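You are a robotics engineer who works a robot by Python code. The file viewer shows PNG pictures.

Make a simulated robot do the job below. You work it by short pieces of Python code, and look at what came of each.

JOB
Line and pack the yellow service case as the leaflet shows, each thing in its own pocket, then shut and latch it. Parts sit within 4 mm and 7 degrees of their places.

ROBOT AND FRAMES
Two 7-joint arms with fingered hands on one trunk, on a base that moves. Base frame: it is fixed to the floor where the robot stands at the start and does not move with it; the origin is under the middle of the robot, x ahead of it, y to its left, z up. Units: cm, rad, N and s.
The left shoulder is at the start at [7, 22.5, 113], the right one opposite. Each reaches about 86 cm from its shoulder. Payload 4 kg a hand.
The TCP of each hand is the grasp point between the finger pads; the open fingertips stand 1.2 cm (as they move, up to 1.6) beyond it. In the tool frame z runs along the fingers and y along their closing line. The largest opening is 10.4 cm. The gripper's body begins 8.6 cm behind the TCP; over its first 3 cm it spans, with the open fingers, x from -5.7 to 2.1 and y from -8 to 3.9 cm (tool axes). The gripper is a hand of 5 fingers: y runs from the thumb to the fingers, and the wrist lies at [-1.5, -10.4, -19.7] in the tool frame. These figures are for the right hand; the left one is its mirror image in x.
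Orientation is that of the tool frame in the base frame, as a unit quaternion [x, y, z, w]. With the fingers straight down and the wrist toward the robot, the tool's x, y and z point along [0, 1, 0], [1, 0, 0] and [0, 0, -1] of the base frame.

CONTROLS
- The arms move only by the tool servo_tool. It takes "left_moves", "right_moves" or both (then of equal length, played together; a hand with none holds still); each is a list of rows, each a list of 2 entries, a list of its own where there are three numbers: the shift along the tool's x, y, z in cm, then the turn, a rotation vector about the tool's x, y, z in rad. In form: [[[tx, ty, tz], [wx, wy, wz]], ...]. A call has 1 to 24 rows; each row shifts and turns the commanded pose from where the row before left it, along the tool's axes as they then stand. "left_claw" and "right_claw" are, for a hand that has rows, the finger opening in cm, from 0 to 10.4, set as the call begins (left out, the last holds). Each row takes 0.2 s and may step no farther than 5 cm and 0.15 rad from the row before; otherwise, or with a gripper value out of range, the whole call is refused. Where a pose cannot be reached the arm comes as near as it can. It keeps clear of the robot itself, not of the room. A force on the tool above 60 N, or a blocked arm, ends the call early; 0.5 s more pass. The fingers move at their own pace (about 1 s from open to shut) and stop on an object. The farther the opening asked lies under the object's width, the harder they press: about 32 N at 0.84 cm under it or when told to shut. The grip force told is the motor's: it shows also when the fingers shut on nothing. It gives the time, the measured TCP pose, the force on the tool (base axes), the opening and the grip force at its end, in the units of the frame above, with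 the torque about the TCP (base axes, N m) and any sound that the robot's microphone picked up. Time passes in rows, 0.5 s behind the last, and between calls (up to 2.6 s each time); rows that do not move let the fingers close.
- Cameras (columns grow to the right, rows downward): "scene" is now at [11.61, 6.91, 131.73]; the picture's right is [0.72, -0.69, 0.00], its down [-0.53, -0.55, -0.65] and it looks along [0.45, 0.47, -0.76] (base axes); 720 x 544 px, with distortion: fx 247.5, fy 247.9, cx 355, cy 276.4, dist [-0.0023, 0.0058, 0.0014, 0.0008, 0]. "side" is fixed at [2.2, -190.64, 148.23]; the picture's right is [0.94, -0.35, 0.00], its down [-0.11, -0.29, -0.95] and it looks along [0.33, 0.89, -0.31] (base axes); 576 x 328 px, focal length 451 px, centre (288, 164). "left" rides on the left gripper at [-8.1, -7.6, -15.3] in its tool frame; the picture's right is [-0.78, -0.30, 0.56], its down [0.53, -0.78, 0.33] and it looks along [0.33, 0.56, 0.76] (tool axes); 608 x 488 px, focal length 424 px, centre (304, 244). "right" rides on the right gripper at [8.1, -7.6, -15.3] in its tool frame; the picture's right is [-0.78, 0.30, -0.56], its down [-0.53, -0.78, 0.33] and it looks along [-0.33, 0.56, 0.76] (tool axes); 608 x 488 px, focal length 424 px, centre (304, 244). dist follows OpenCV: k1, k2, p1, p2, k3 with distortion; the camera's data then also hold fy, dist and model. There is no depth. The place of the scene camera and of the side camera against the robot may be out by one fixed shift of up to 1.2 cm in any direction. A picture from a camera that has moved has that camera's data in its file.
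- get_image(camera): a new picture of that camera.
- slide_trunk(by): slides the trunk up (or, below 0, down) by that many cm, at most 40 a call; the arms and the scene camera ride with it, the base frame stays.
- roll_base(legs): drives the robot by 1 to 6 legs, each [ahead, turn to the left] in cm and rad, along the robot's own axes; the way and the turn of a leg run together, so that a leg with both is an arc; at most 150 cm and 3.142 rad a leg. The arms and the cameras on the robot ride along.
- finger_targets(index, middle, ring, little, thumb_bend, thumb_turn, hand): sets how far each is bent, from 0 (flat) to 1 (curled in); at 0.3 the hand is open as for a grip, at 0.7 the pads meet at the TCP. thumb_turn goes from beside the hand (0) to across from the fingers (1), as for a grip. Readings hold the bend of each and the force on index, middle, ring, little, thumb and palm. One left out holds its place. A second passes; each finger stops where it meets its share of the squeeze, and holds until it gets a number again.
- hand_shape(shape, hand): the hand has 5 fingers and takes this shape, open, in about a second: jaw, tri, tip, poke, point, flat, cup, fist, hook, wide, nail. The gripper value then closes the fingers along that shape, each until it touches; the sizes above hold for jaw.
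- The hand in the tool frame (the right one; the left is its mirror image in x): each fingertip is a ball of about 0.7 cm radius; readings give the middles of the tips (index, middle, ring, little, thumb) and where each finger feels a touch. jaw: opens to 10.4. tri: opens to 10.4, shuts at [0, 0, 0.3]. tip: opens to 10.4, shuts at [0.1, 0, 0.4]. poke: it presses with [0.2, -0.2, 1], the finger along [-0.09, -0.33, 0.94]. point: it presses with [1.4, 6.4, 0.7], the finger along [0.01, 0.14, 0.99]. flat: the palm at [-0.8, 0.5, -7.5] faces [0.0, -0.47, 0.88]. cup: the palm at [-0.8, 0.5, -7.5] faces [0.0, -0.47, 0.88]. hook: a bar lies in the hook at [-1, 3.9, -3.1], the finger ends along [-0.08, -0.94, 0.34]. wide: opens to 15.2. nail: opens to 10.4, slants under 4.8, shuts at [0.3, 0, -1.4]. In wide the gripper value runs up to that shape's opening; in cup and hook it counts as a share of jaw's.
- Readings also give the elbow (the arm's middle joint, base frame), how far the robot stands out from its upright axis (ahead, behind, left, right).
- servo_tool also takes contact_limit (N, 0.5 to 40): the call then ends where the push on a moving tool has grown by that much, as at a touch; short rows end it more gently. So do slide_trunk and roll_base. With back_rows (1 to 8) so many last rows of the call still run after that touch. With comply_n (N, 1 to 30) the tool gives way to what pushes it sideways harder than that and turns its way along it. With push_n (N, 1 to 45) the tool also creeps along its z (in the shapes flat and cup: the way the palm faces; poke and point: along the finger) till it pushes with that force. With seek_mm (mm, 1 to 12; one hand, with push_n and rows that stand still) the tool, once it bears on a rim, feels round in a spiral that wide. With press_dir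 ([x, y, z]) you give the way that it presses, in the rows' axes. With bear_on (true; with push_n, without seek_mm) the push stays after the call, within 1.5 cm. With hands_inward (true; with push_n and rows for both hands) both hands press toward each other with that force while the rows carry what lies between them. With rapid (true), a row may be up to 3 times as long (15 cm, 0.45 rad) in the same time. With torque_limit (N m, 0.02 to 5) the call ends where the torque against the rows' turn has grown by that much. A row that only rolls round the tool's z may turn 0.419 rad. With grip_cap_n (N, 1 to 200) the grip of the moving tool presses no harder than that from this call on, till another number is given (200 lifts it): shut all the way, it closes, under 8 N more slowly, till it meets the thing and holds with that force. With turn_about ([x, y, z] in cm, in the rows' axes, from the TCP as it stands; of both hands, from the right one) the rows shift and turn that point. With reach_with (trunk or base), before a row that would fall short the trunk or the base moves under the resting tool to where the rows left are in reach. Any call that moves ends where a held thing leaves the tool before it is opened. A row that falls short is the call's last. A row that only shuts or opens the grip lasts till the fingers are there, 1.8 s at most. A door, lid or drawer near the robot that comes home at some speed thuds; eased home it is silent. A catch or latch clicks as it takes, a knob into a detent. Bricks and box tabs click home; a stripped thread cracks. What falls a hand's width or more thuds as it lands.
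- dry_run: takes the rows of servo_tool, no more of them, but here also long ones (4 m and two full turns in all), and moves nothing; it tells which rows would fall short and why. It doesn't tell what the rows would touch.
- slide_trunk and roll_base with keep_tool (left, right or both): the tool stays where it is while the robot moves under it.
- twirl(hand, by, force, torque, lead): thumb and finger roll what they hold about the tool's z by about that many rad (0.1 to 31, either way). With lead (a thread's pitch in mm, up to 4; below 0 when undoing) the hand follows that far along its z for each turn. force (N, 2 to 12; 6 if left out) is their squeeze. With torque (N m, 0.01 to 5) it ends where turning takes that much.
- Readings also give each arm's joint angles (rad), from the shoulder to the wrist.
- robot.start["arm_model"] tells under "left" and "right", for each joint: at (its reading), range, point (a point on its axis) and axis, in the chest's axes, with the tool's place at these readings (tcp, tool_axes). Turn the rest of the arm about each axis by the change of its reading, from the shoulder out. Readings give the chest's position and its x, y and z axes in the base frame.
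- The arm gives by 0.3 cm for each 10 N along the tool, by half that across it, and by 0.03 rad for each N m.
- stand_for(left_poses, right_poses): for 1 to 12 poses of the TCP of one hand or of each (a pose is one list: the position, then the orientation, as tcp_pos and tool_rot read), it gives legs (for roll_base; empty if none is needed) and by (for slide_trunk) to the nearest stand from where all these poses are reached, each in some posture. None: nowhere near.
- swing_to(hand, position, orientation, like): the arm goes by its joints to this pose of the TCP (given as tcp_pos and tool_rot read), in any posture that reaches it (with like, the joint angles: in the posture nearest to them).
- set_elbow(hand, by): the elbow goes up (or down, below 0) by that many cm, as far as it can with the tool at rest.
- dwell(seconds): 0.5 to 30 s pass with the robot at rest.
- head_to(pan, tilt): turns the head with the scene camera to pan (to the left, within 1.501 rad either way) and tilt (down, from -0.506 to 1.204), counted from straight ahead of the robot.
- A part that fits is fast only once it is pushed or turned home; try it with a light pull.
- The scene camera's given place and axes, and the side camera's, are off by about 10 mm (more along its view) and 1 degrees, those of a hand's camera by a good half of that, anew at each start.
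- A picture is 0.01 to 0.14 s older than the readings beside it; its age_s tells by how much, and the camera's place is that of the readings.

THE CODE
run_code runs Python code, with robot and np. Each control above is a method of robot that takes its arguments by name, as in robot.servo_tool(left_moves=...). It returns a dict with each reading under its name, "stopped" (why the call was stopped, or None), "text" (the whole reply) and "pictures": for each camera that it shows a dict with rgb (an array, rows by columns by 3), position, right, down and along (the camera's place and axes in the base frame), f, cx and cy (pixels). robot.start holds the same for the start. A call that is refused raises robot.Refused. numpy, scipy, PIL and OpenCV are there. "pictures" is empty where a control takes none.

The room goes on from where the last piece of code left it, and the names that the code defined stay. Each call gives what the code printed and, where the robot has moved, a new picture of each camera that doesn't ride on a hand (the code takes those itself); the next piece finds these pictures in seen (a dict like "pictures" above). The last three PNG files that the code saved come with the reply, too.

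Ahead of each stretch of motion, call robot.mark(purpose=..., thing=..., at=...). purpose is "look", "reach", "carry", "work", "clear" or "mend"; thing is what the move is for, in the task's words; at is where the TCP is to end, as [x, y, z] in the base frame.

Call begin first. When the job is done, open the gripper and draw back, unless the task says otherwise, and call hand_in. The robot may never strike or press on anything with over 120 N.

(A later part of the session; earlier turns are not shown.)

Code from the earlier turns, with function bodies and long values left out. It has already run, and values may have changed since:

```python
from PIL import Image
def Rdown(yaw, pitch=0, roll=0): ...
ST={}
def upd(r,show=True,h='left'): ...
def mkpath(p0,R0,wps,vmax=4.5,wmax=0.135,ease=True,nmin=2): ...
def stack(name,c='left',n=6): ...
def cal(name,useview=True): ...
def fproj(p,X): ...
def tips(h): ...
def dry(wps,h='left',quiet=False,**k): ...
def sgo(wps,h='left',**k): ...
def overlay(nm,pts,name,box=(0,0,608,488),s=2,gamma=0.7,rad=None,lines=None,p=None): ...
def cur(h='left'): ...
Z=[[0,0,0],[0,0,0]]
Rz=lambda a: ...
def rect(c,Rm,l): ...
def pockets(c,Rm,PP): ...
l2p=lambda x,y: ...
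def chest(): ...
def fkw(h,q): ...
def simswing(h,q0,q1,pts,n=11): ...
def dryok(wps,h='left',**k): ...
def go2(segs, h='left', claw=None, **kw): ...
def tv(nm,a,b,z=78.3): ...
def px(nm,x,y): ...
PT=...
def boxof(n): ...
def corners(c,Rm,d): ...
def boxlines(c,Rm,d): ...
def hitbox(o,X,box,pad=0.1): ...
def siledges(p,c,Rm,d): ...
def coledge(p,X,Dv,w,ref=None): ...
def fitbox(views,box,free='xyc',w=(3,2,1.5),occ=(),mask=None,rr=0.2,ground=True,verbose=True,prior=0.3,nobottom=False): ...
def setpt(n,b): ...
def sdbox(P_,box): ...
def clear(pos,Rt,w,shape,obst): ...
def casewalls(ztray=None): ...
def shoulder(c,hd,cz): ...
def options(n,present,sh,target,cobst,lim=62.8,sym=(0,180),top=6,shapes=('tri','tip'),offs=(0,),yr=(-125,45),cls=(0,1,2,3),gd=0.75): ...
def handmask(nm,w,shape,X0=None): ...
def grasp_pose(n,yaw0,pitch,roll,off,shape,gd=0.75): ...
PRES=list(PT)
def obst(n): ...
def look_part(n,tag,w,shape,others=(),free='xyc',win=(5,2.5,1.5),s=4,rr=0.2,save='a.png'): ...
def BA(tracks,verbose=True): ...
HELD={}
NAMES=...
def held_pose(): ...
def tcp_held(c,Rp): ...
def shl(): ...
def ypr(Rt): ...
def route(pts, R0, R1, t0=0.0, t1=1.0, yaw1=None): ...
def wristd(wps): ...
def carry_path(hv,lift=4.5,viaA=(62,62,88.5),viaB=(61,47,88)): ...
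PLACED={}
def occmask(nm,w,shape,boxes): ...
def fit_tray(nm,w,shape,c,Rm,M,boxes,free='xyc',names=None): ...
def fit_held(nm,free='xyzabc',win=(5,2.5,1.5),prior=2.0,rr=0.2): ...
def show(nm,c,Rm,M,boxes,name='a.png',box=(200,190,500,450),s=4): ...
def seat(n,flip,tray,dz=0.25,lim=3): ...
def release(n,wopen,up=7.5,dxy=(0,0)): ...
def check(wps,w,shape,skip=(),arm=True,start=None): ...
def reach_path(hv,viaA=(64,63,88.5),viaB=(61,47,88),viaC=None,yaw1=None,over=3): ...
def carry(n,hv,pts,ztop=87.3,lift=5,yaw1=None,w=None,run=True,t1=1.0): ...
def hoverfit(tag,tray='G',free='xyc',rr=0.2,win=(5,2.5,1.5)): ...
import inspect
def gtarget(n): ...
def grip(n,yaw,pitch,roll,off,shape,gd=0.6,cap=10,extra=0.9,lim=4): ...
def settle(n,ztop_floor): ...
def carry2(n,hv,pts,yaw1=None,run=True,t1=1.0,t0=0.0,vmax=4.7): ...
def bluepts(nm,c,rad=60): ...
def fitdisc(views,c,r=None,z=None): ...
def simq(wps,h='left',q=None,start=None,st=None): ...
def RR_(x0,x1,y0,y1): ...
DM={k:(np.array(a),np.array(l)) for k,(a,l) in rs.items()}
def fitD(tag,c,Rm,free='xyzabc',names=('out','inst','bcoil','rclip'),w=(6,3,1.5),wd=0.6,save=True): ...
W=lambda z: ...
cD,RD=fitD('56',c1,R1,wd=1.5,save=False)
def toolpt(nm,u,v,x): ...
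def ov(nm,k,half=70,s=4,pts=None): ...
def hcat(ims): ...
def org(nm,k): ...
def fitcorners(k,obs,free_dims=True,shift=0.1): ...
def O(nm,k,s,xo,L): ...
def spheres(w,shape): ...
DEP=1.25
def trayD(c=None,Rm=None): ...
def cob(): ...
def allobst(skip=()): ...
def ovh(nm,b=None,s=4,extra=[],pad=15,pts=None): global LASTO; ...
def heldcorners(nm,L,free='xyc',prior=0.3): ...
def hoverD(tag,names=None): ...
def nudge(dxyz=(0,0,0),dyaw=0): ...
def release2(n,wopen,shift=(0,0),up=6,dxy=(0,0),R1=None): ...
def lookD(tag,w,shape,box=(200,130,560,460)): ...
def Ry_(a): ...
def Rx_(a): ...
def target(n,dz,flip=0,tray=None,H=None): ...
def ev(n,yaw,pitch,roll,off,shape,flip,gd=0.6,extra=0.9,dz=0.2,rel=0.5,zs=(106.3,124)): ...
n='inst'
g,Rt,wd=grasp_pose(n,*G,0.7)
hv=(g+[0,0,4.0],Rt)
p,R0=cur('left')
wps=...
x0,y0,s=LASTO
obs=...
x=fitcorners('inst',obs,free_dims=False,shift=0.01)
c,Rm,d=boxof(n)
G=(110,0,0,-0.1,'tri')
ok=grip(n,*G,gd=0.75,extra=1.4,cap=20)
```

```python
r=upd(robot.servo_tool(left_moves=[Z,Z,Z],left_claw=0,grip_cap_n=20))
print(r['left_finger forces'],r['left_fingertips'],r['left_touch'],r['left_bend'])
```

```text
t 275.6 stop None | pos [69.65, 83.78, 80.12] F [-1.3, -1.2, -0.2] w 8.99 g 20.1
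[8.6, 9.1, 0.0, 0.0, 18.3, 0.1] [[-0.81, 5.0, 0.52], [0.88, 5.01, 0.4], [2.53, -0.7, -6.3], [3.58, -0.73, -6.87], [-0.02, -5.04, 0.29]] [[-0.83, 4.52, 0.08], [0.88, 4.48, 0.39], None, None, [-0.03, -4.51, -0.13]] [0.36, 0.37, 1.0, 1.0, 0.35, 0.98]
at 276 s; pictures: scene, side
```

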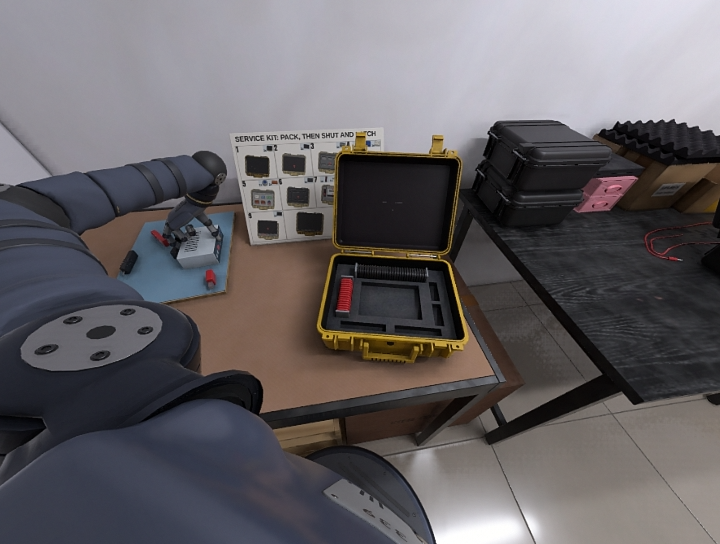

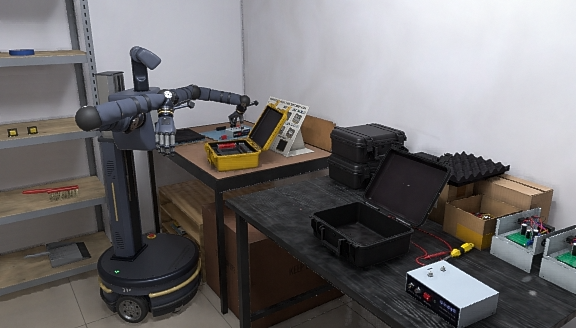

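```python
PRES.remove(n)
hv=tcp_held(*target(n,DEP+2.9,-90));p,Rt=cur('left')
robot.mark(purpose="carry",thing=NAMES[n],at=hv[0].tolist())
r=go2([([(p+[0,0,1.0],Rt)],0.5,0.1),([(p+[0,0,4.0],Rt)],1.5,0.1)])
print(r['left_fingertips'],r['left_touch'])
stack('69','left');fit_held('69_left',free='xyzabc',prior=1.0,rr=0.15,win=(6,3,1.5));ovh('69_left',s=3,pad=20);print(HELD['t'])
```

```text
t 276.9 stop None | pos [69.8, 83.84, 84.01] F [0.3, 0.3, -3.6] w 9.0 g 20.0
   err [ 0.11 -0.    0.09] [-0.11  0.03  0.08] ff [9.2, 9.4, 0.0, 0.0, 18.6, 0.0] T [0.01, 0.0, 0.01]
[[-0.81, 5.0, 0.52], [0.88, 5.01, 0.4], [2.55, -0.41, -6.59], [3.7, -0.49, -7.17], [-0.02, -5.04, 0.29]] [[-0.8, 4.55, 0.07], [0.86, 4.45, 0.46], None, None, [-0.09, -4.54, -0.1]]
  c [69.64 83.69 82.29] ypr [19.73  1.6   0.15] d [12.77  8.78  4.47] n 46 med 0.11
held shift [0.04 0.02 0.18] rot [1.51 0.7  0.3 ]
origin 171 151 s 3
[ 0.08 -0.02  1.75]
at 277 s; pictures: scene, side, a.png
```

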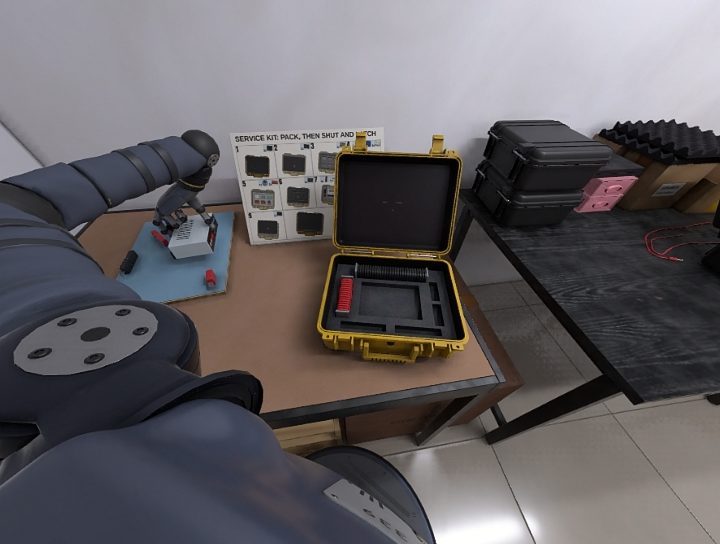

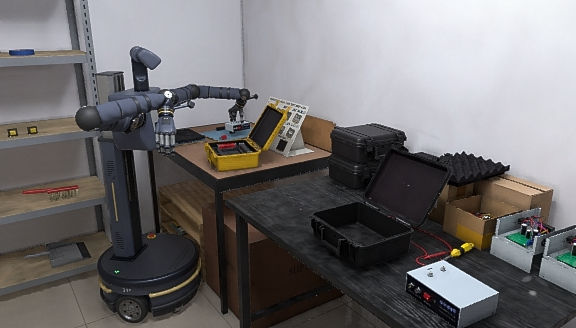

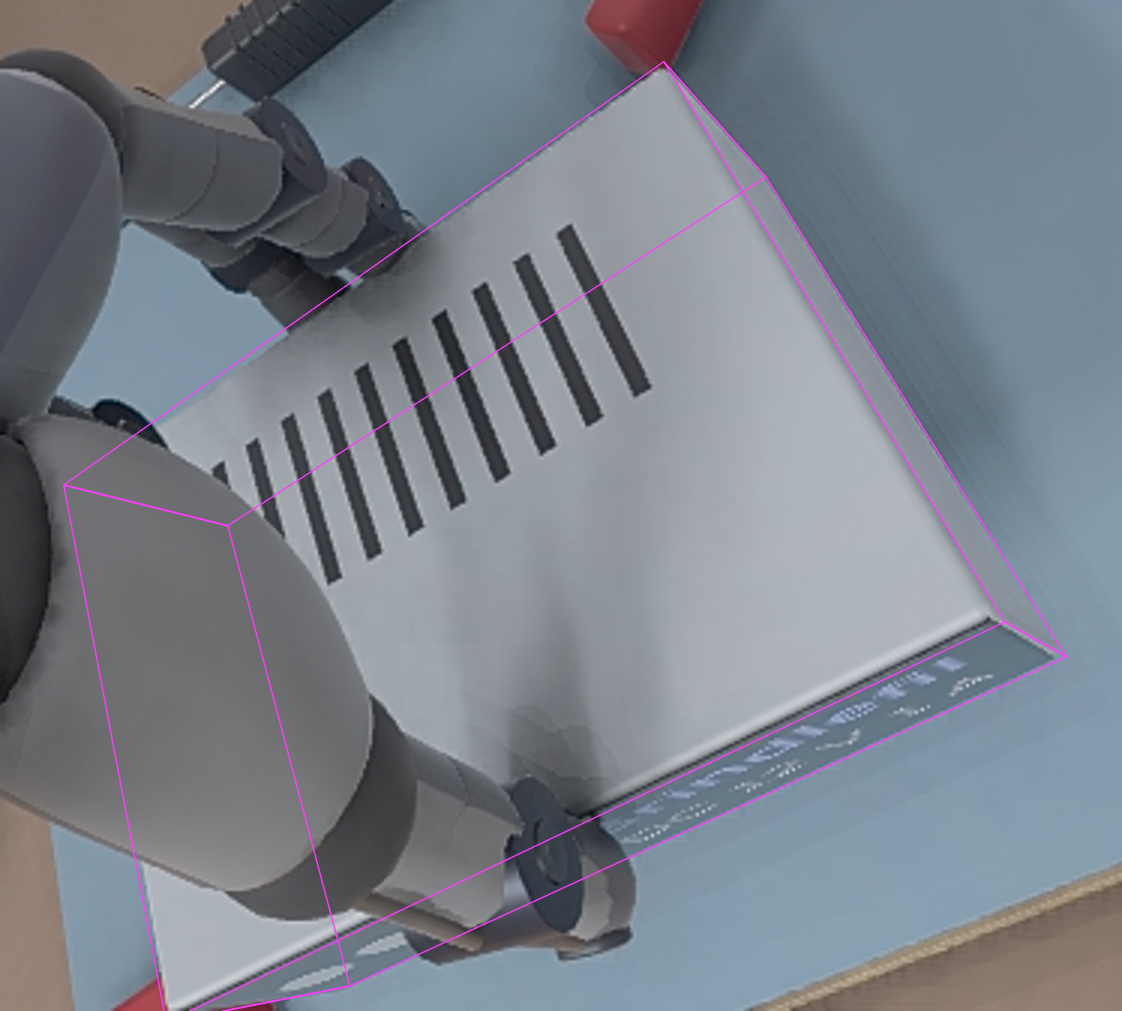

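```python
p,Rt=cur('left');HELD.update(t=np.array([0.12,0.0,1.94]),R=Rt.T@Rz(ypr(Rt)[0]-90))
heldcorners('69_left',[((1,1,1),664,63),((1,-1,1),995,617),((1,-1,0),1063,657),((-1,-1,1),165,1012)],free='xyzc',prior=0.2)
print(HELD['t'])
hv=tcp_held(*target(n,DEP+2.9,-90));print(hv[0],ypr(hv[1]))
wps=[(p+[-1.5,-1.5,3],Rdown(105,0,0)),(np.array([64,71,89.5]),Rdown(55,0,0)),(np.array([61.5,58,90.5]),Rdown(10,0,0)),(np.array([57.5,43,90.5]),Rdown(-4,0,0)),(hv[0]+[0.3,1.5,1.6],hv[1]),hv]
check(wps,HELD['wd'],'tri',skip=('table',));print(dry(wps,vmax=4))
```

```text
held shift [-0.01  0.04  0.04] rot [0.   0.   0.22] res [ 0.47  0.74 -0.2  -0.95  0.32  0.48 -0.5   0.08]
[0.11 0.04 1.9 ]
[53.05 30.95 88.19] [-0.53  0.07  0.07]
wrist (np.float64(25.0), np.float64(51.1), 21) | nearest [(0.75, 'lid', '71%'), (1.58, 'p_bcoil', '100%'), (2.24, 'p_rcoil', '97%'), (2.58, 'wL', '88%'), (2.72, 'wB', '73%')]
22 rows: every row is in reach
True
at 277 s; pictures: scene, side
```

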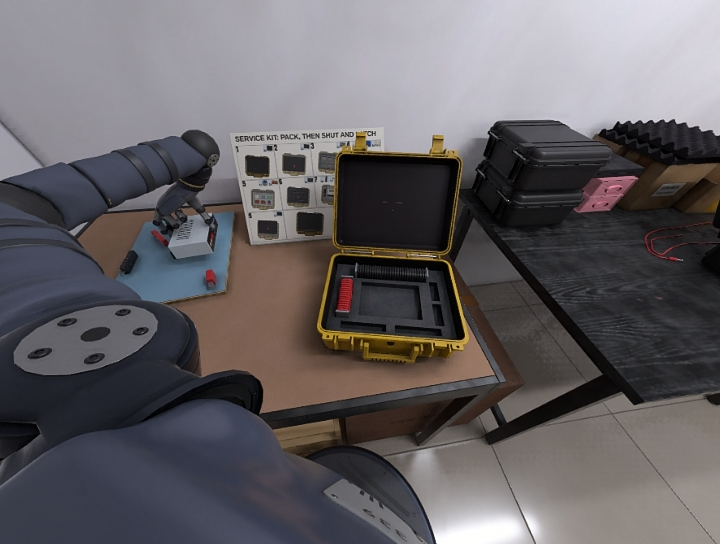

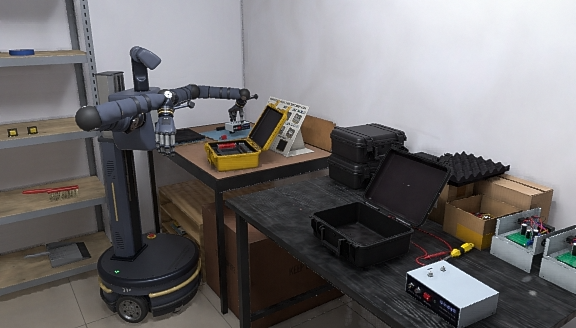

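```python
hv=tcp_held(*target(n,DEP+1.5,-90))
wps=[(p+[-1.5,-1.5,3],Rdown(105,0,0)),(np.array([63.5,71,89.8]),Rdown(55,-2,0)),(np.array([60,58,91.3]),Rdown(10,-6,0)),(np.array([55.8,44,91.3]),Rdown(-4,-7,0)),(hv[0]+[0.2,1.3,3.2],hv[1]),hv]
check(wps,HELD['wd'],'tri',skip=('table',));assert dry(wps,vmax=4)
robot.mark(purpose="carry",thing=NAMES[n],at=hv[0].tolist())
r=sgo(wps,vmax=4);print(r['left_finger forces'],r['left_touch'])
stack('70','left');nm='70_left'
cg,Rg=fit_tray(nm,HELD['wd'],HELD['shape'],cD,RD,DM,[held_pose()]+list(PLACED.values()))
ovh(nm,extra=[rect(cg+Rg@a,Rg,l) for a,l in DM.values()],pad=60,s=3)
```

```text
wrist (np.float64(25.8), np.float64(51.1), 23) | nearest [(1.39, 'p_bcoil', '97%'), (1.5, 'tray', '100%'), (1.98, 'p_rcoil', '97%'), (2.91, 'lid', '68%'), (3.02, 'wL', '86%')]
23 rows: every row is in reach
t 281.9 stop None | pos [53.13, 31.05, 86.74] F [0.4, -0.2, -5.0] w 8.88 g 19.6
   err [ 0.08  0.14 -0.05] [-0.13 -0.04 -0.03] q [ 1.69  0.76 -1.67  2.35  1.05 -1.81  2.05] elb [56.63, 60.28, 108.48] chest z 105.95
[9.4, 8.8, 0.0, 0.0, 18.2, 0.1] [[-0.87, 4.41, 0.21], [0.9, 4.5, 0.38], None, None, [-0.08, -4.42, -0.1]]
tray shift [0.   0.01 0.  ] yaw 0.15
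origin 134 112 s 3
at 282 s; pictures: scene, side, a.png
```

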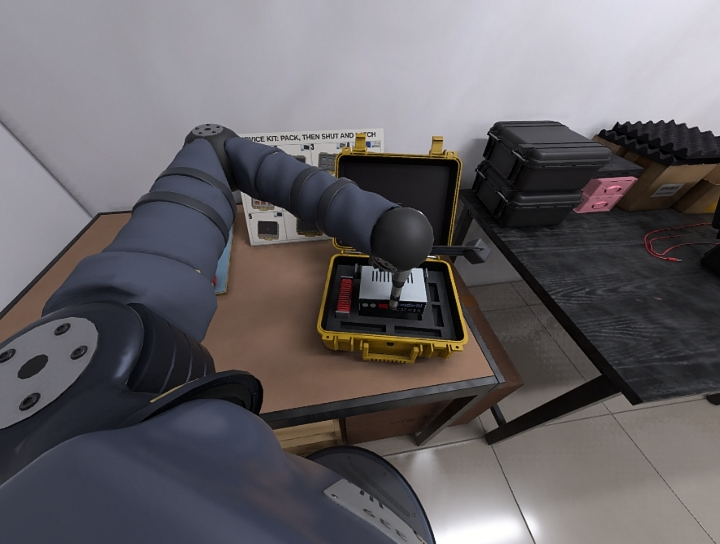

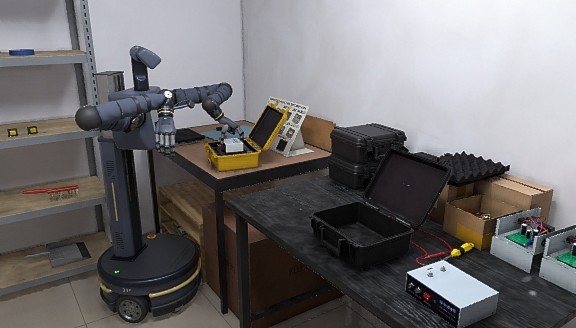

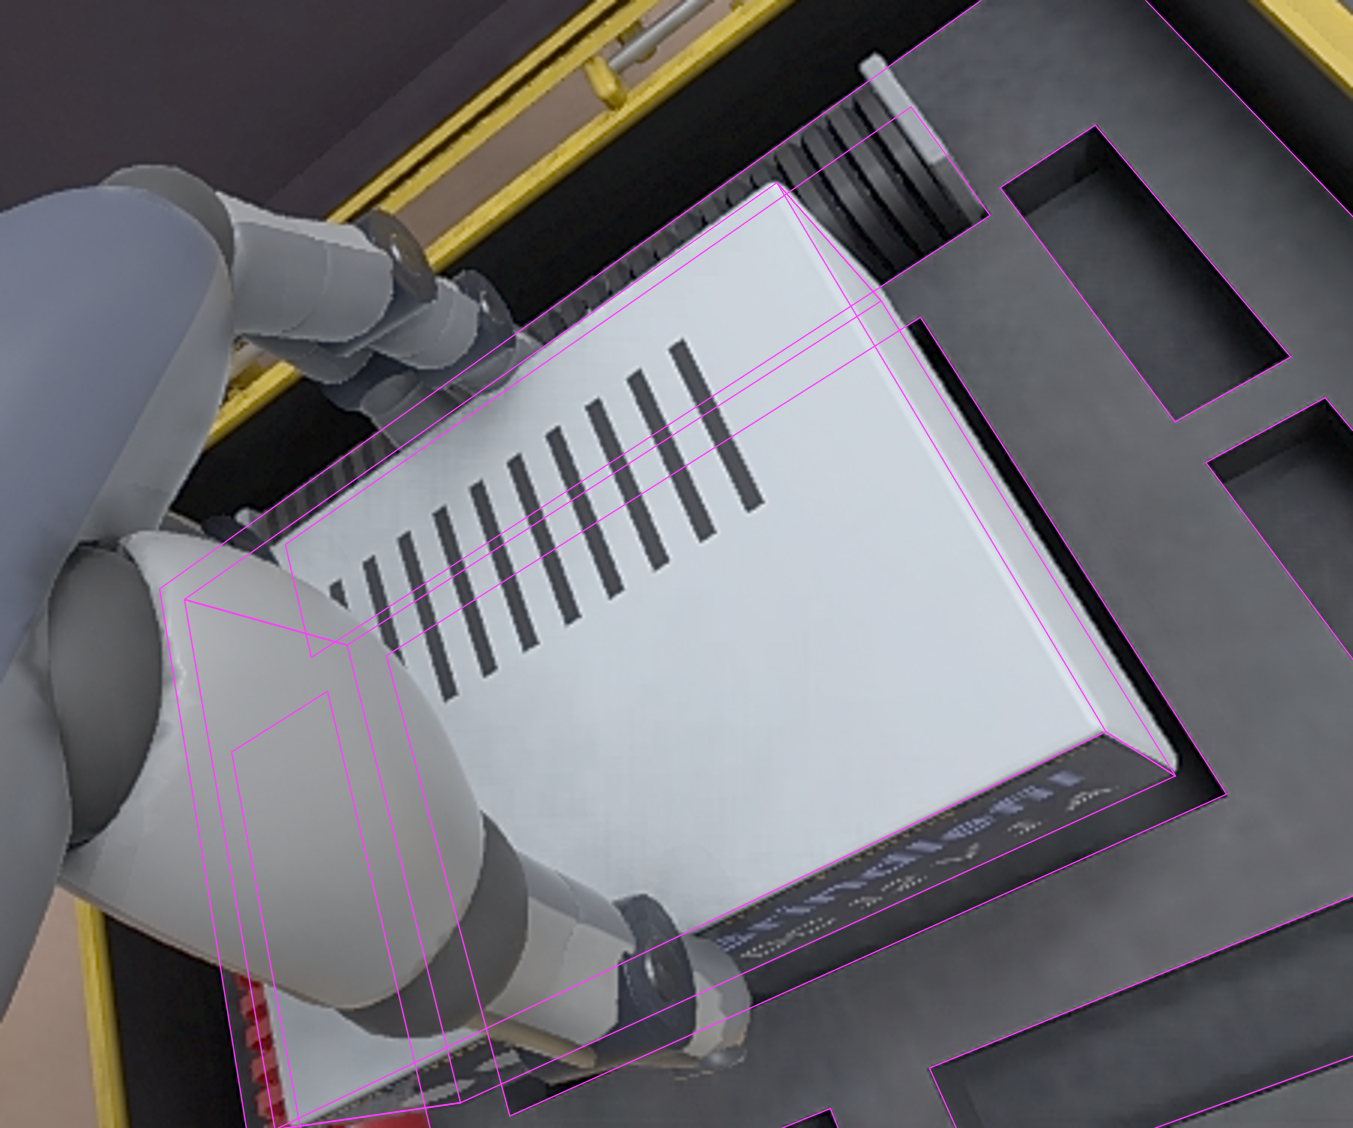

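```python
nudge((0.03,-0.02,0))
r,dz=seat(n,-90,trayD(cg,Rg),dz=0.0,lim=2.5);print(r['left_touch'],r['left_contact_force'])
stack('71','left');ovh('71_left',extra=[rect(cg+Rg@a,Rg,l) for a,l in DM.values()],pad=40,s=3)
```

```text
tips above plate [2.5  2.49 2.47]
t 284.4 stop None | pos [52.96, 30.81, 84.11] F [0.5, -1.5, -4.8] w 8.88 g 20.0
   err [-0.1  -0.13  0.01] [-0.08  0.01 -0.19] ff [9.4, 8.8, 0.0, 0.0, 18.0, 0.0] T [0.02, 0.03, -0.01]
part vs seat [-0.1  -0.13  0.01] [-0.08  0.01 -0.19]
[[-0.91, 4.51, 0.34], [0.89, 4.57, 0.52], None, None, [-0.15, -4.49, -0.09]] [0.5, -1.5, -4.8]
origin 155 131 s 3
at 284 s; pictures: scene, side, a.png
```

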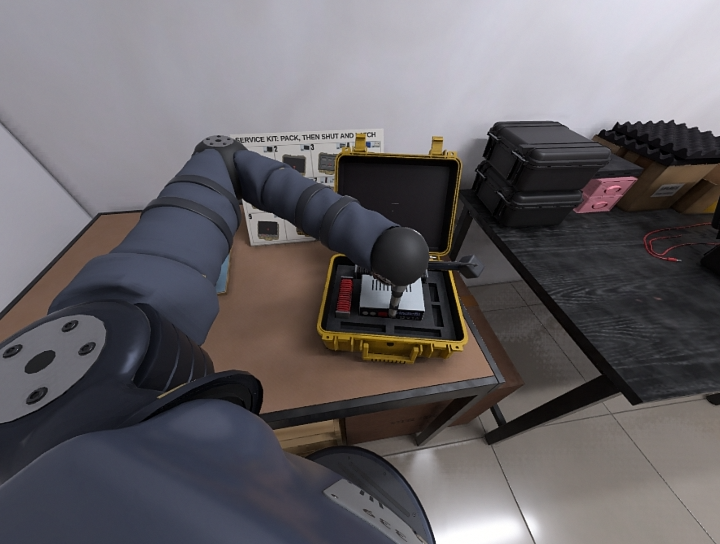

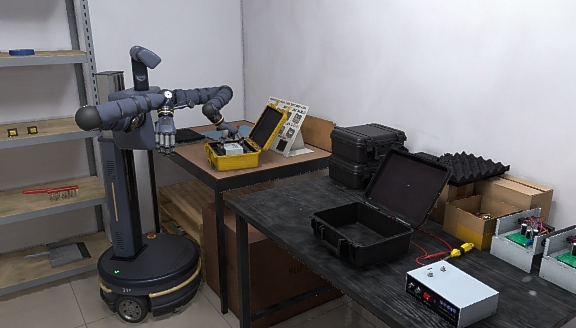

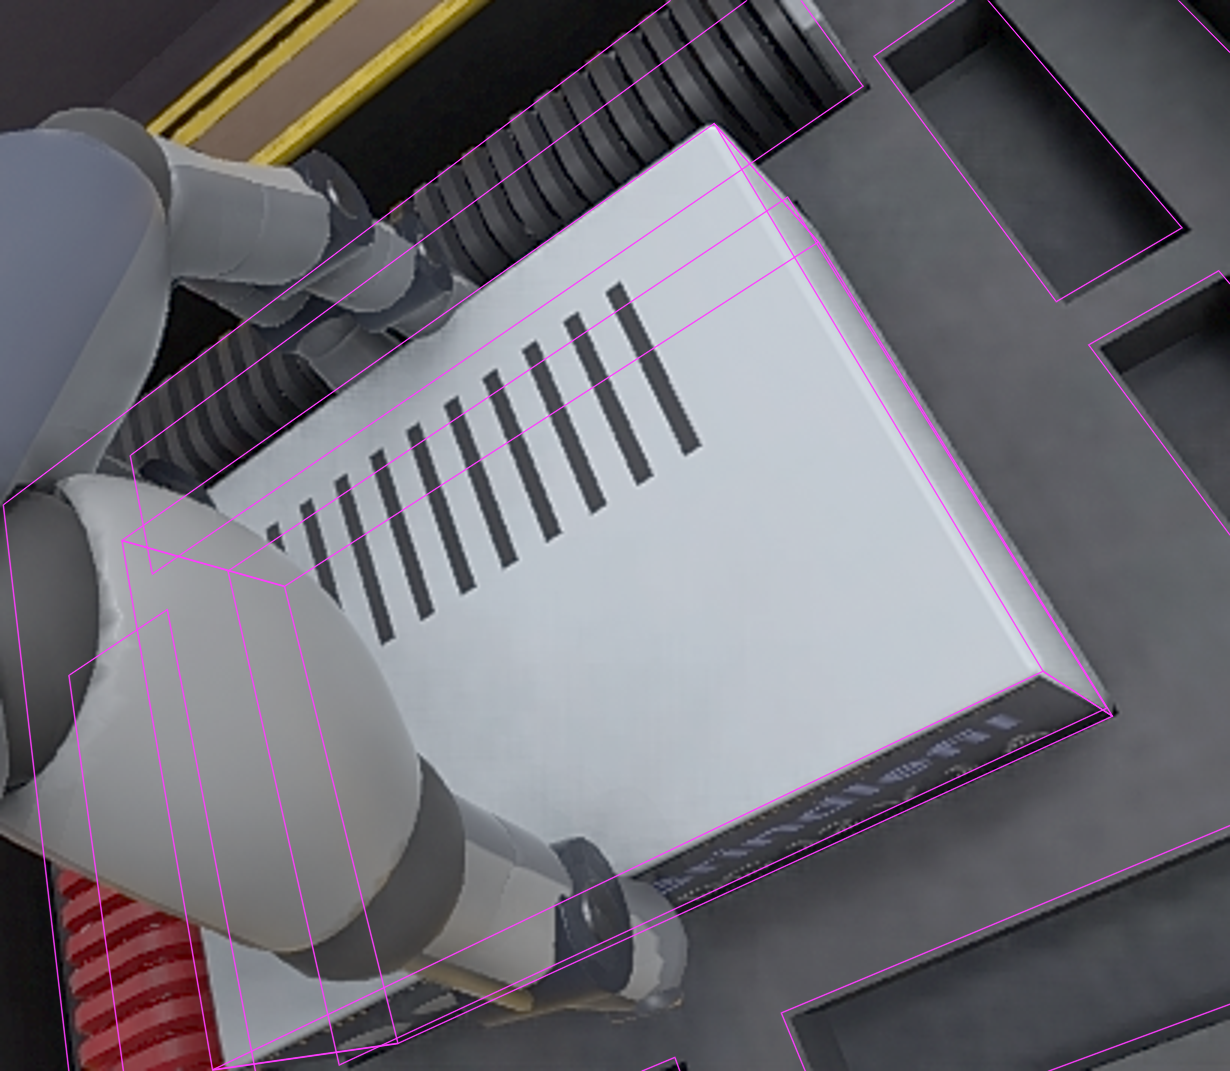

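```python
p,Rt=cur('left')
r=go2([([(p+[0.03,0,-0.6],Rt)],0.12,0.1)],contact_limit=2.5);print(r['left_touch'],r['left_contact_force'],cur('left')[0]-p)
```

```text
t 285.7 stop None | pos [53.14, 30.94, 83.63] F [-0.2, 0.0, -1.7] w 8.96 g 20.3
   err [-0.04 -0.06  0.13] [-0.12 -0.06  0.02] ff [8.7, 9.0, 0.0, 0.1, 17.7, 0.0] T [0.01, -0.11, 0.0]
[[-0.92, 4.4, 0.13], [0.87, 4.49, 0.44], None, None, [-0.14, -4.51, -0.14]] [-0.2, 0.0, -1.7] [-0.01 -0.06 -0.47]
at 286 s; pictures: scene, side
```

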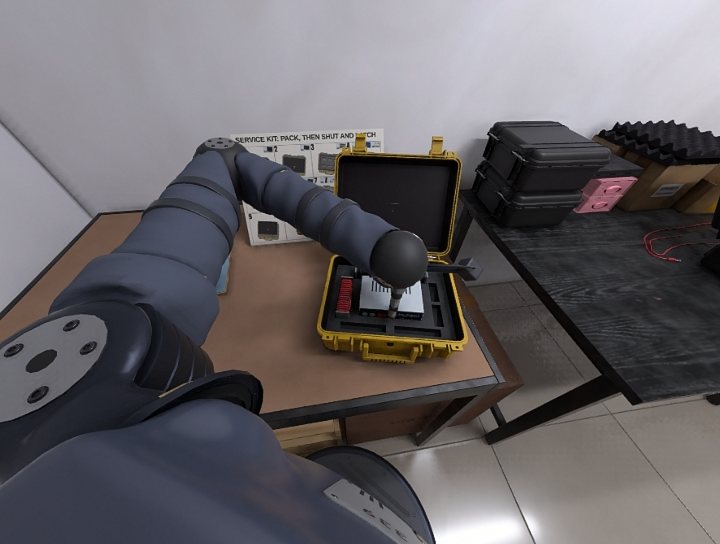

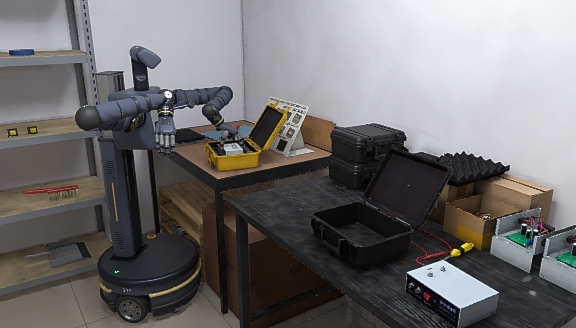

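```python
DEP=1.55
r=release2(n,9.6,shift=(-0.15,0),up=5.5,dxy=(1.5,1))
cg,Rg=lookD('72',9.6,'tri',box=(208,130,608,488));print(r['left_fingertips'])
b=fitbox(['72_left'],PLACED['inst'],free='xyzc',w=(5,2.5,1.5),mask=handmask('72_left',9.6,'tri'),ground=False,prior=0.5,rr=0.15)
print(RD.T@(b[0]-cg),b[0][2]+b[2][2]/2)
```

```text
t 287.4 stop None | pos [54.17, 31.79, 89.02] F [0.1, -0.5, -0.5] w 9.66 g 0.0
[]
tray shift [-0.03 -0.13  0.  ] yaw 0.13
[[-0.93, 5.43, 0.33], [0.89, 5.5, 0.44], [2.49, -0.81, -5.7], [3.63, -0.88, -6.31], [-0.03, -5.57, 0.25]]
  c [53.02 30.89 81.8 ] ypr [-90.31   0.1   -0.2 ] d [12.77  8.78  4.47] n 51 med 0.05
[-0.   -0.05  0.64] 84.03650094523526
at 287 s; pictures: scene, side, a.png
```

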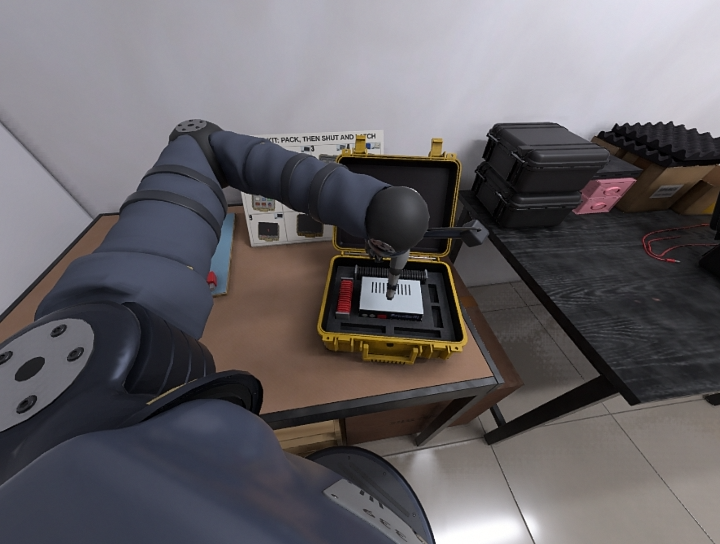

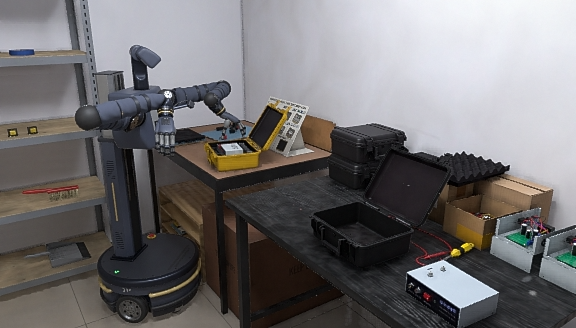

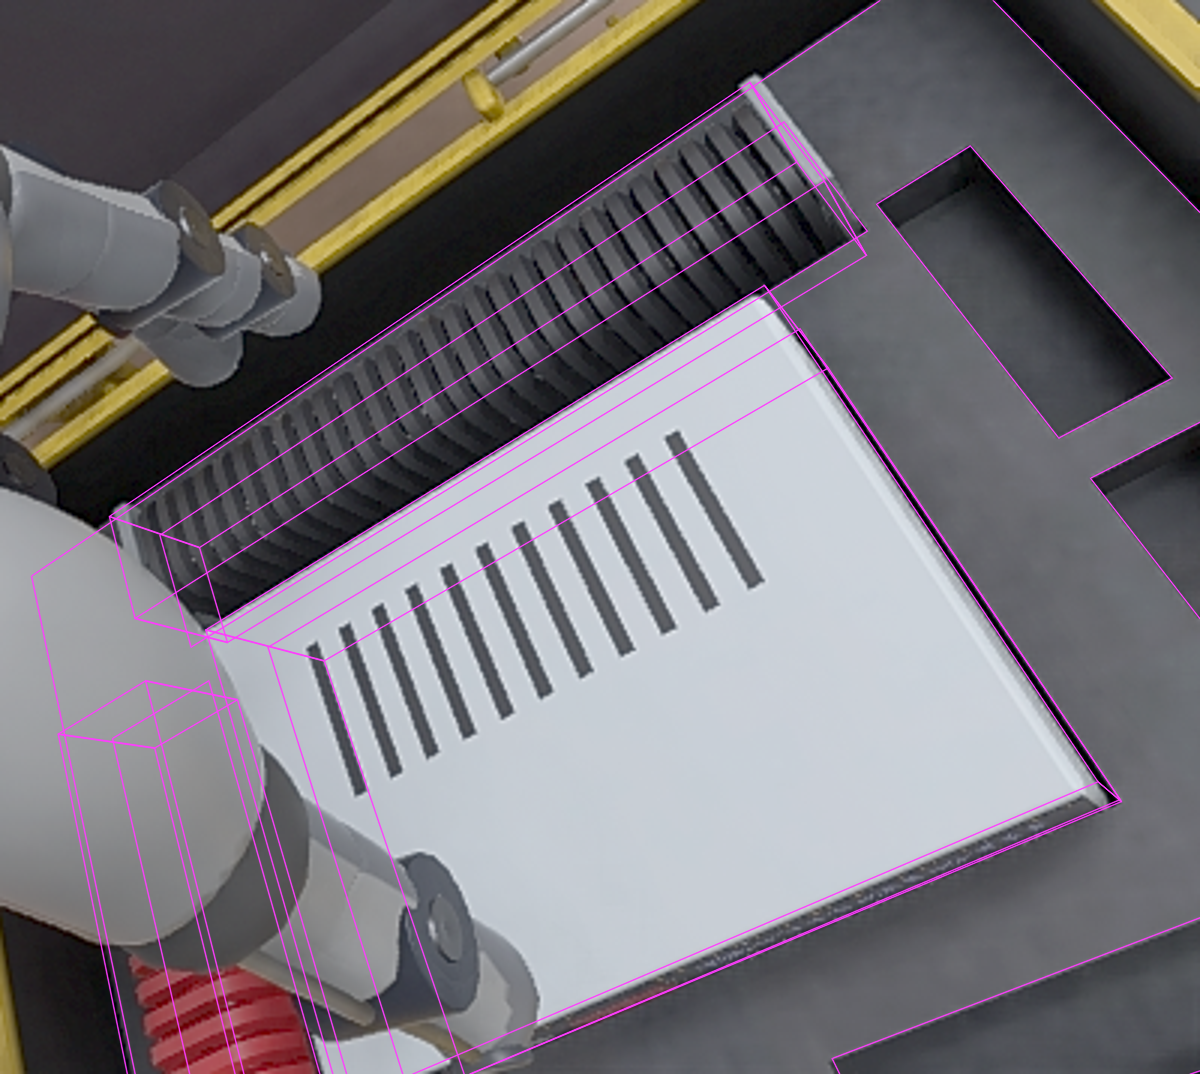

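```python
PLACED['inst']=(cD+RD@[0,-0.05,0.64],RD@Rz(-90),PLACED['inst'][2])
for k,h in(('rcoil',3.6),('bcoil',3.68)):
    c,Rm,d=PLACED[k];PLACED[k]=(np.array([c[0],c[1],cD[2]-DEP+h/2]),Rm,np.array([d[0],d[1],h]))
a,l=DM['rclip'];c2,R2=fit_tray('70_left',8.8,'tri',cD,RD,DM,[])
overlay('70_left',None,'a.png',box=(450,140,590,270),s=6,lines=[rect(c2+R2@a-[0,0,d_],R2,l) for d_ in(0,1.25,1.6)],gamma=0.4)
PT['rclip'][3:]=[3.35,1.45,2.54];PT['bclip'][3:]=[3.35,1.45,2.54];PT['rprobe'][3:]=[7.2,1.2,2.54];PT['bprobe'][3:]=[7.2,1.2,2.54]
def ov(nm,k,s=4,pts=None,pad=35):
    b=boxof(k);K=fproj(cal(nm),corners(*b));x0,y0=np.maximum(K.min(0)-pad,0).astype(int);x1,y1=np.minimum(K.max(0)+pad,[608,488]).astype(int)
    overlay(nm,pts,'t.png',box=(x0,y0,x1,y1),s=s,lines=boxlines(*b),gamma=0.55);ORG[nm,k]=(x0,y0,s);return np.array(Image.open('t.png').convert('RGB'))
ORG={}
ims=[ov('41_left','bprobe',4),ov('46_left','bprobe',5),ov('37_left','rprobe',3)];print([i.shape for i in ims],ORG)
Image.fromarray(hcat(ims)).save('b.png')
ims=[ov('22_left','rclip',4),ov('46_left','rclip',5),ov('67_left','bclip',4)];print([i.shape for i in ims],ORG)
Image.fromarray(hcat(ims)).save('c.png');import os;os.remove('t.png')
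```

```text
tray shift [ 0.01  0.01 -0.  ] yaw 0.11
[(784, 512, 3), (675, 600, 3), (525, 522, 3)] {('41_left', 'bprobe'): (np.int64(352), np.int64(35), 4), ('46_left', 'bprobe'): (np.int64(195), np.int64(59), 5), ('37_left', 'rprobe'): (np.int64(434), np.int64(313), 3)}
[(456, 564, 3), (355, 650, 3), (492, 552, 3)] {('41_left', 'bprobe'): (np.int64(352), np.int64(35), 4), ('46_left', 'bprobe'): (np.int64(195), np.int64(59), 5), ('37_left', 'rprobe'): (np.int64(434), np.int64(313), 3), ('22_left', 'rclip'): (np.int64(329), np.int64(191), 4), ('46_left', 'rclip'): (np.int64(472), np.int64(0), 5), ('67_left', 'bclip'): (np.int64(282), np.int64(189), 4)}
at 287 s; pictures: a.png, b.png, c.png
```

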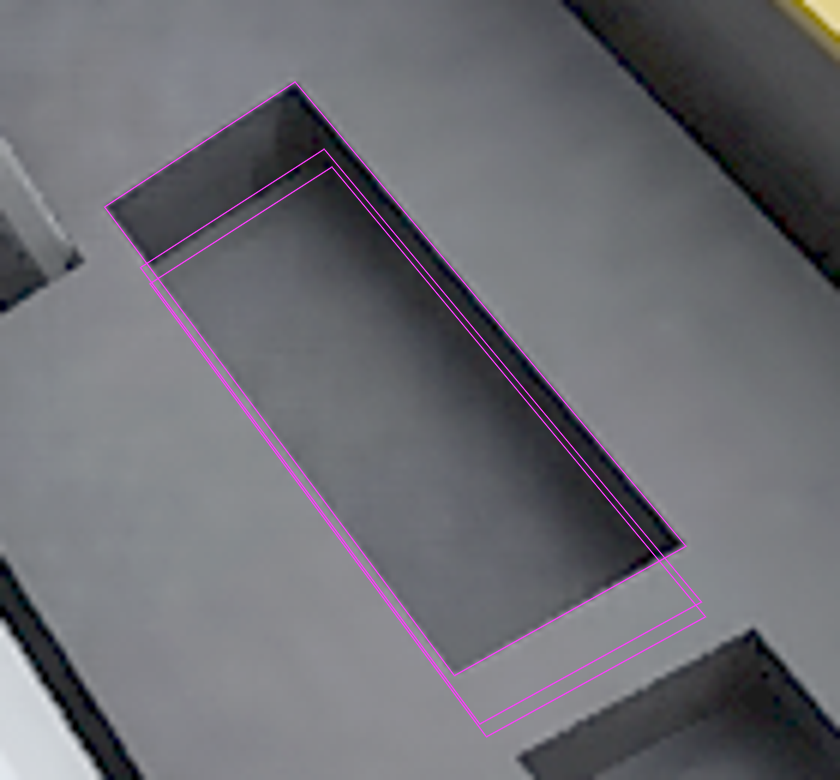

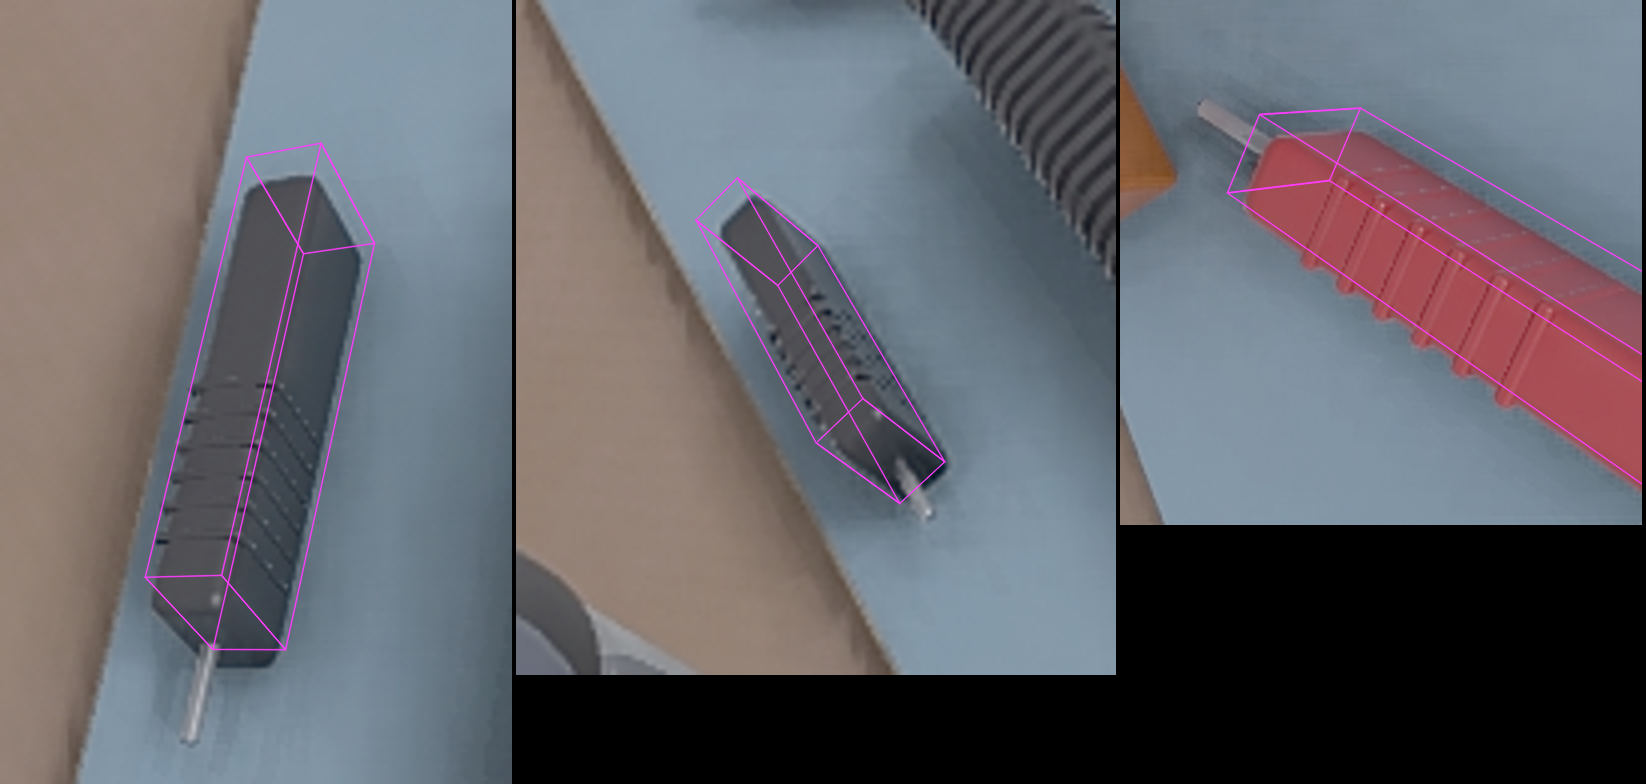

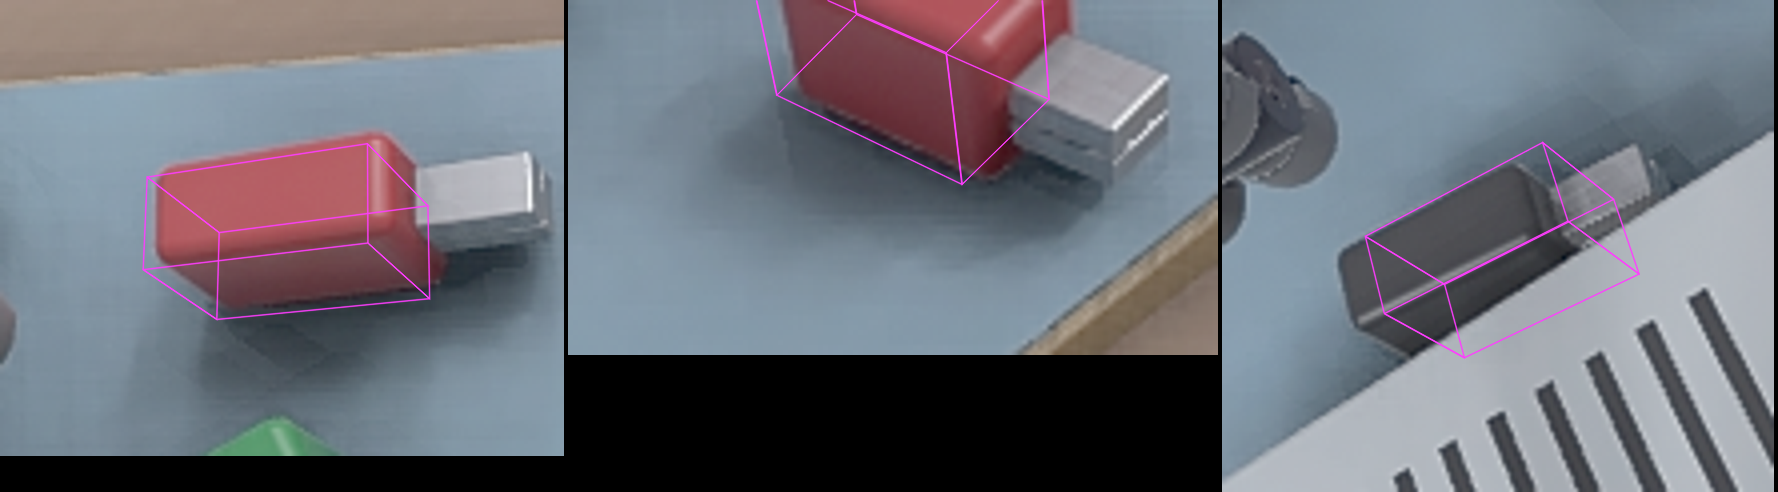

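```python
DEP=1.4
def mv(k,a,b=0): PT[k][0]+=(Rz(PT[k][2])@[a,b,0])[0];PT[k][1]+=(Rz(PT[k][2])@[a,b,0])[1]
mv('bprobe',0.4);mv('rprobe',-0.3,0.12);mv('rclip',0.28,0.15);mv('bclip',-0.45,0.1)
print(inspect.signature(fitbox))
for k,vs,occ in[('bprobe',['41_left'],[]),('rprobe',['37_left','33_left'],[]),('rclip',['22_left'],[]),('bclip',['67_left'],[boxof('inst')])]:
    b=fitbox(vs,boxof(k),free='xycLW' if k in('bprobe','rclip') else 'xyc',w=(3,2,1.5),occ=occ,rr=0.2,prior=0.5);setpt(k,b)
ims=[ov('41_left','bprobe',4),ov('33_left','rprobe',4),ov('37_left','rprobe',3)]
Image.fromarray(hcat(ims)).save('b.png')
ims=[ov('22_left','rclip',4),ov('46_left','rclip',5),ov('67_left','bclip',4)]
Image.fromarray(hcat(ims)).save('c.png');os.remove('t.png');print({k:np.round(PT[k],2).tolist() for k in PRES})
```

```text
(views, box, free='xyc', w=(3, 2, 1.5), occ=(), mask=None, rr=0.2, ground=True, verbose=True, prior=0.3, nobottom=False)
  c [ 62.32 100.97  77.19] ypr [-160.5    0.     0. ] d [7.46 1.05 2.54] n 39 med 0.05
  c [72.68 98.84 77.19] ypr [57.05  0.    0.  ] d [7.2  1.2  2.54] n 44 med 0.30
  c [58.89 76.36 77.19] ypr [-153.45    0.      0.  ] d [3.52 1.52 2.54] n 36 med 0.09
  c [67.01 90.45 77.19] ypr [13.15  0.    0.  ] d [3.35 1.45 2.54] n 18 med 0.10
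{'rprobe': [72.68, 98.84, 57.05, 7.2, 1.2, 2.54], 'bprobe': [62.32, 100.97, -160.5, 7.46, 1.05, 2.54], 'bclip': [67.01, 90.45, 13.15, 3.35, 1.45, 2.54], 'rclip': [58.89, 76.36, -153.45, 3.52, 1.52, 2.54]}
at 287 s; pictures: b.png, c.png
```

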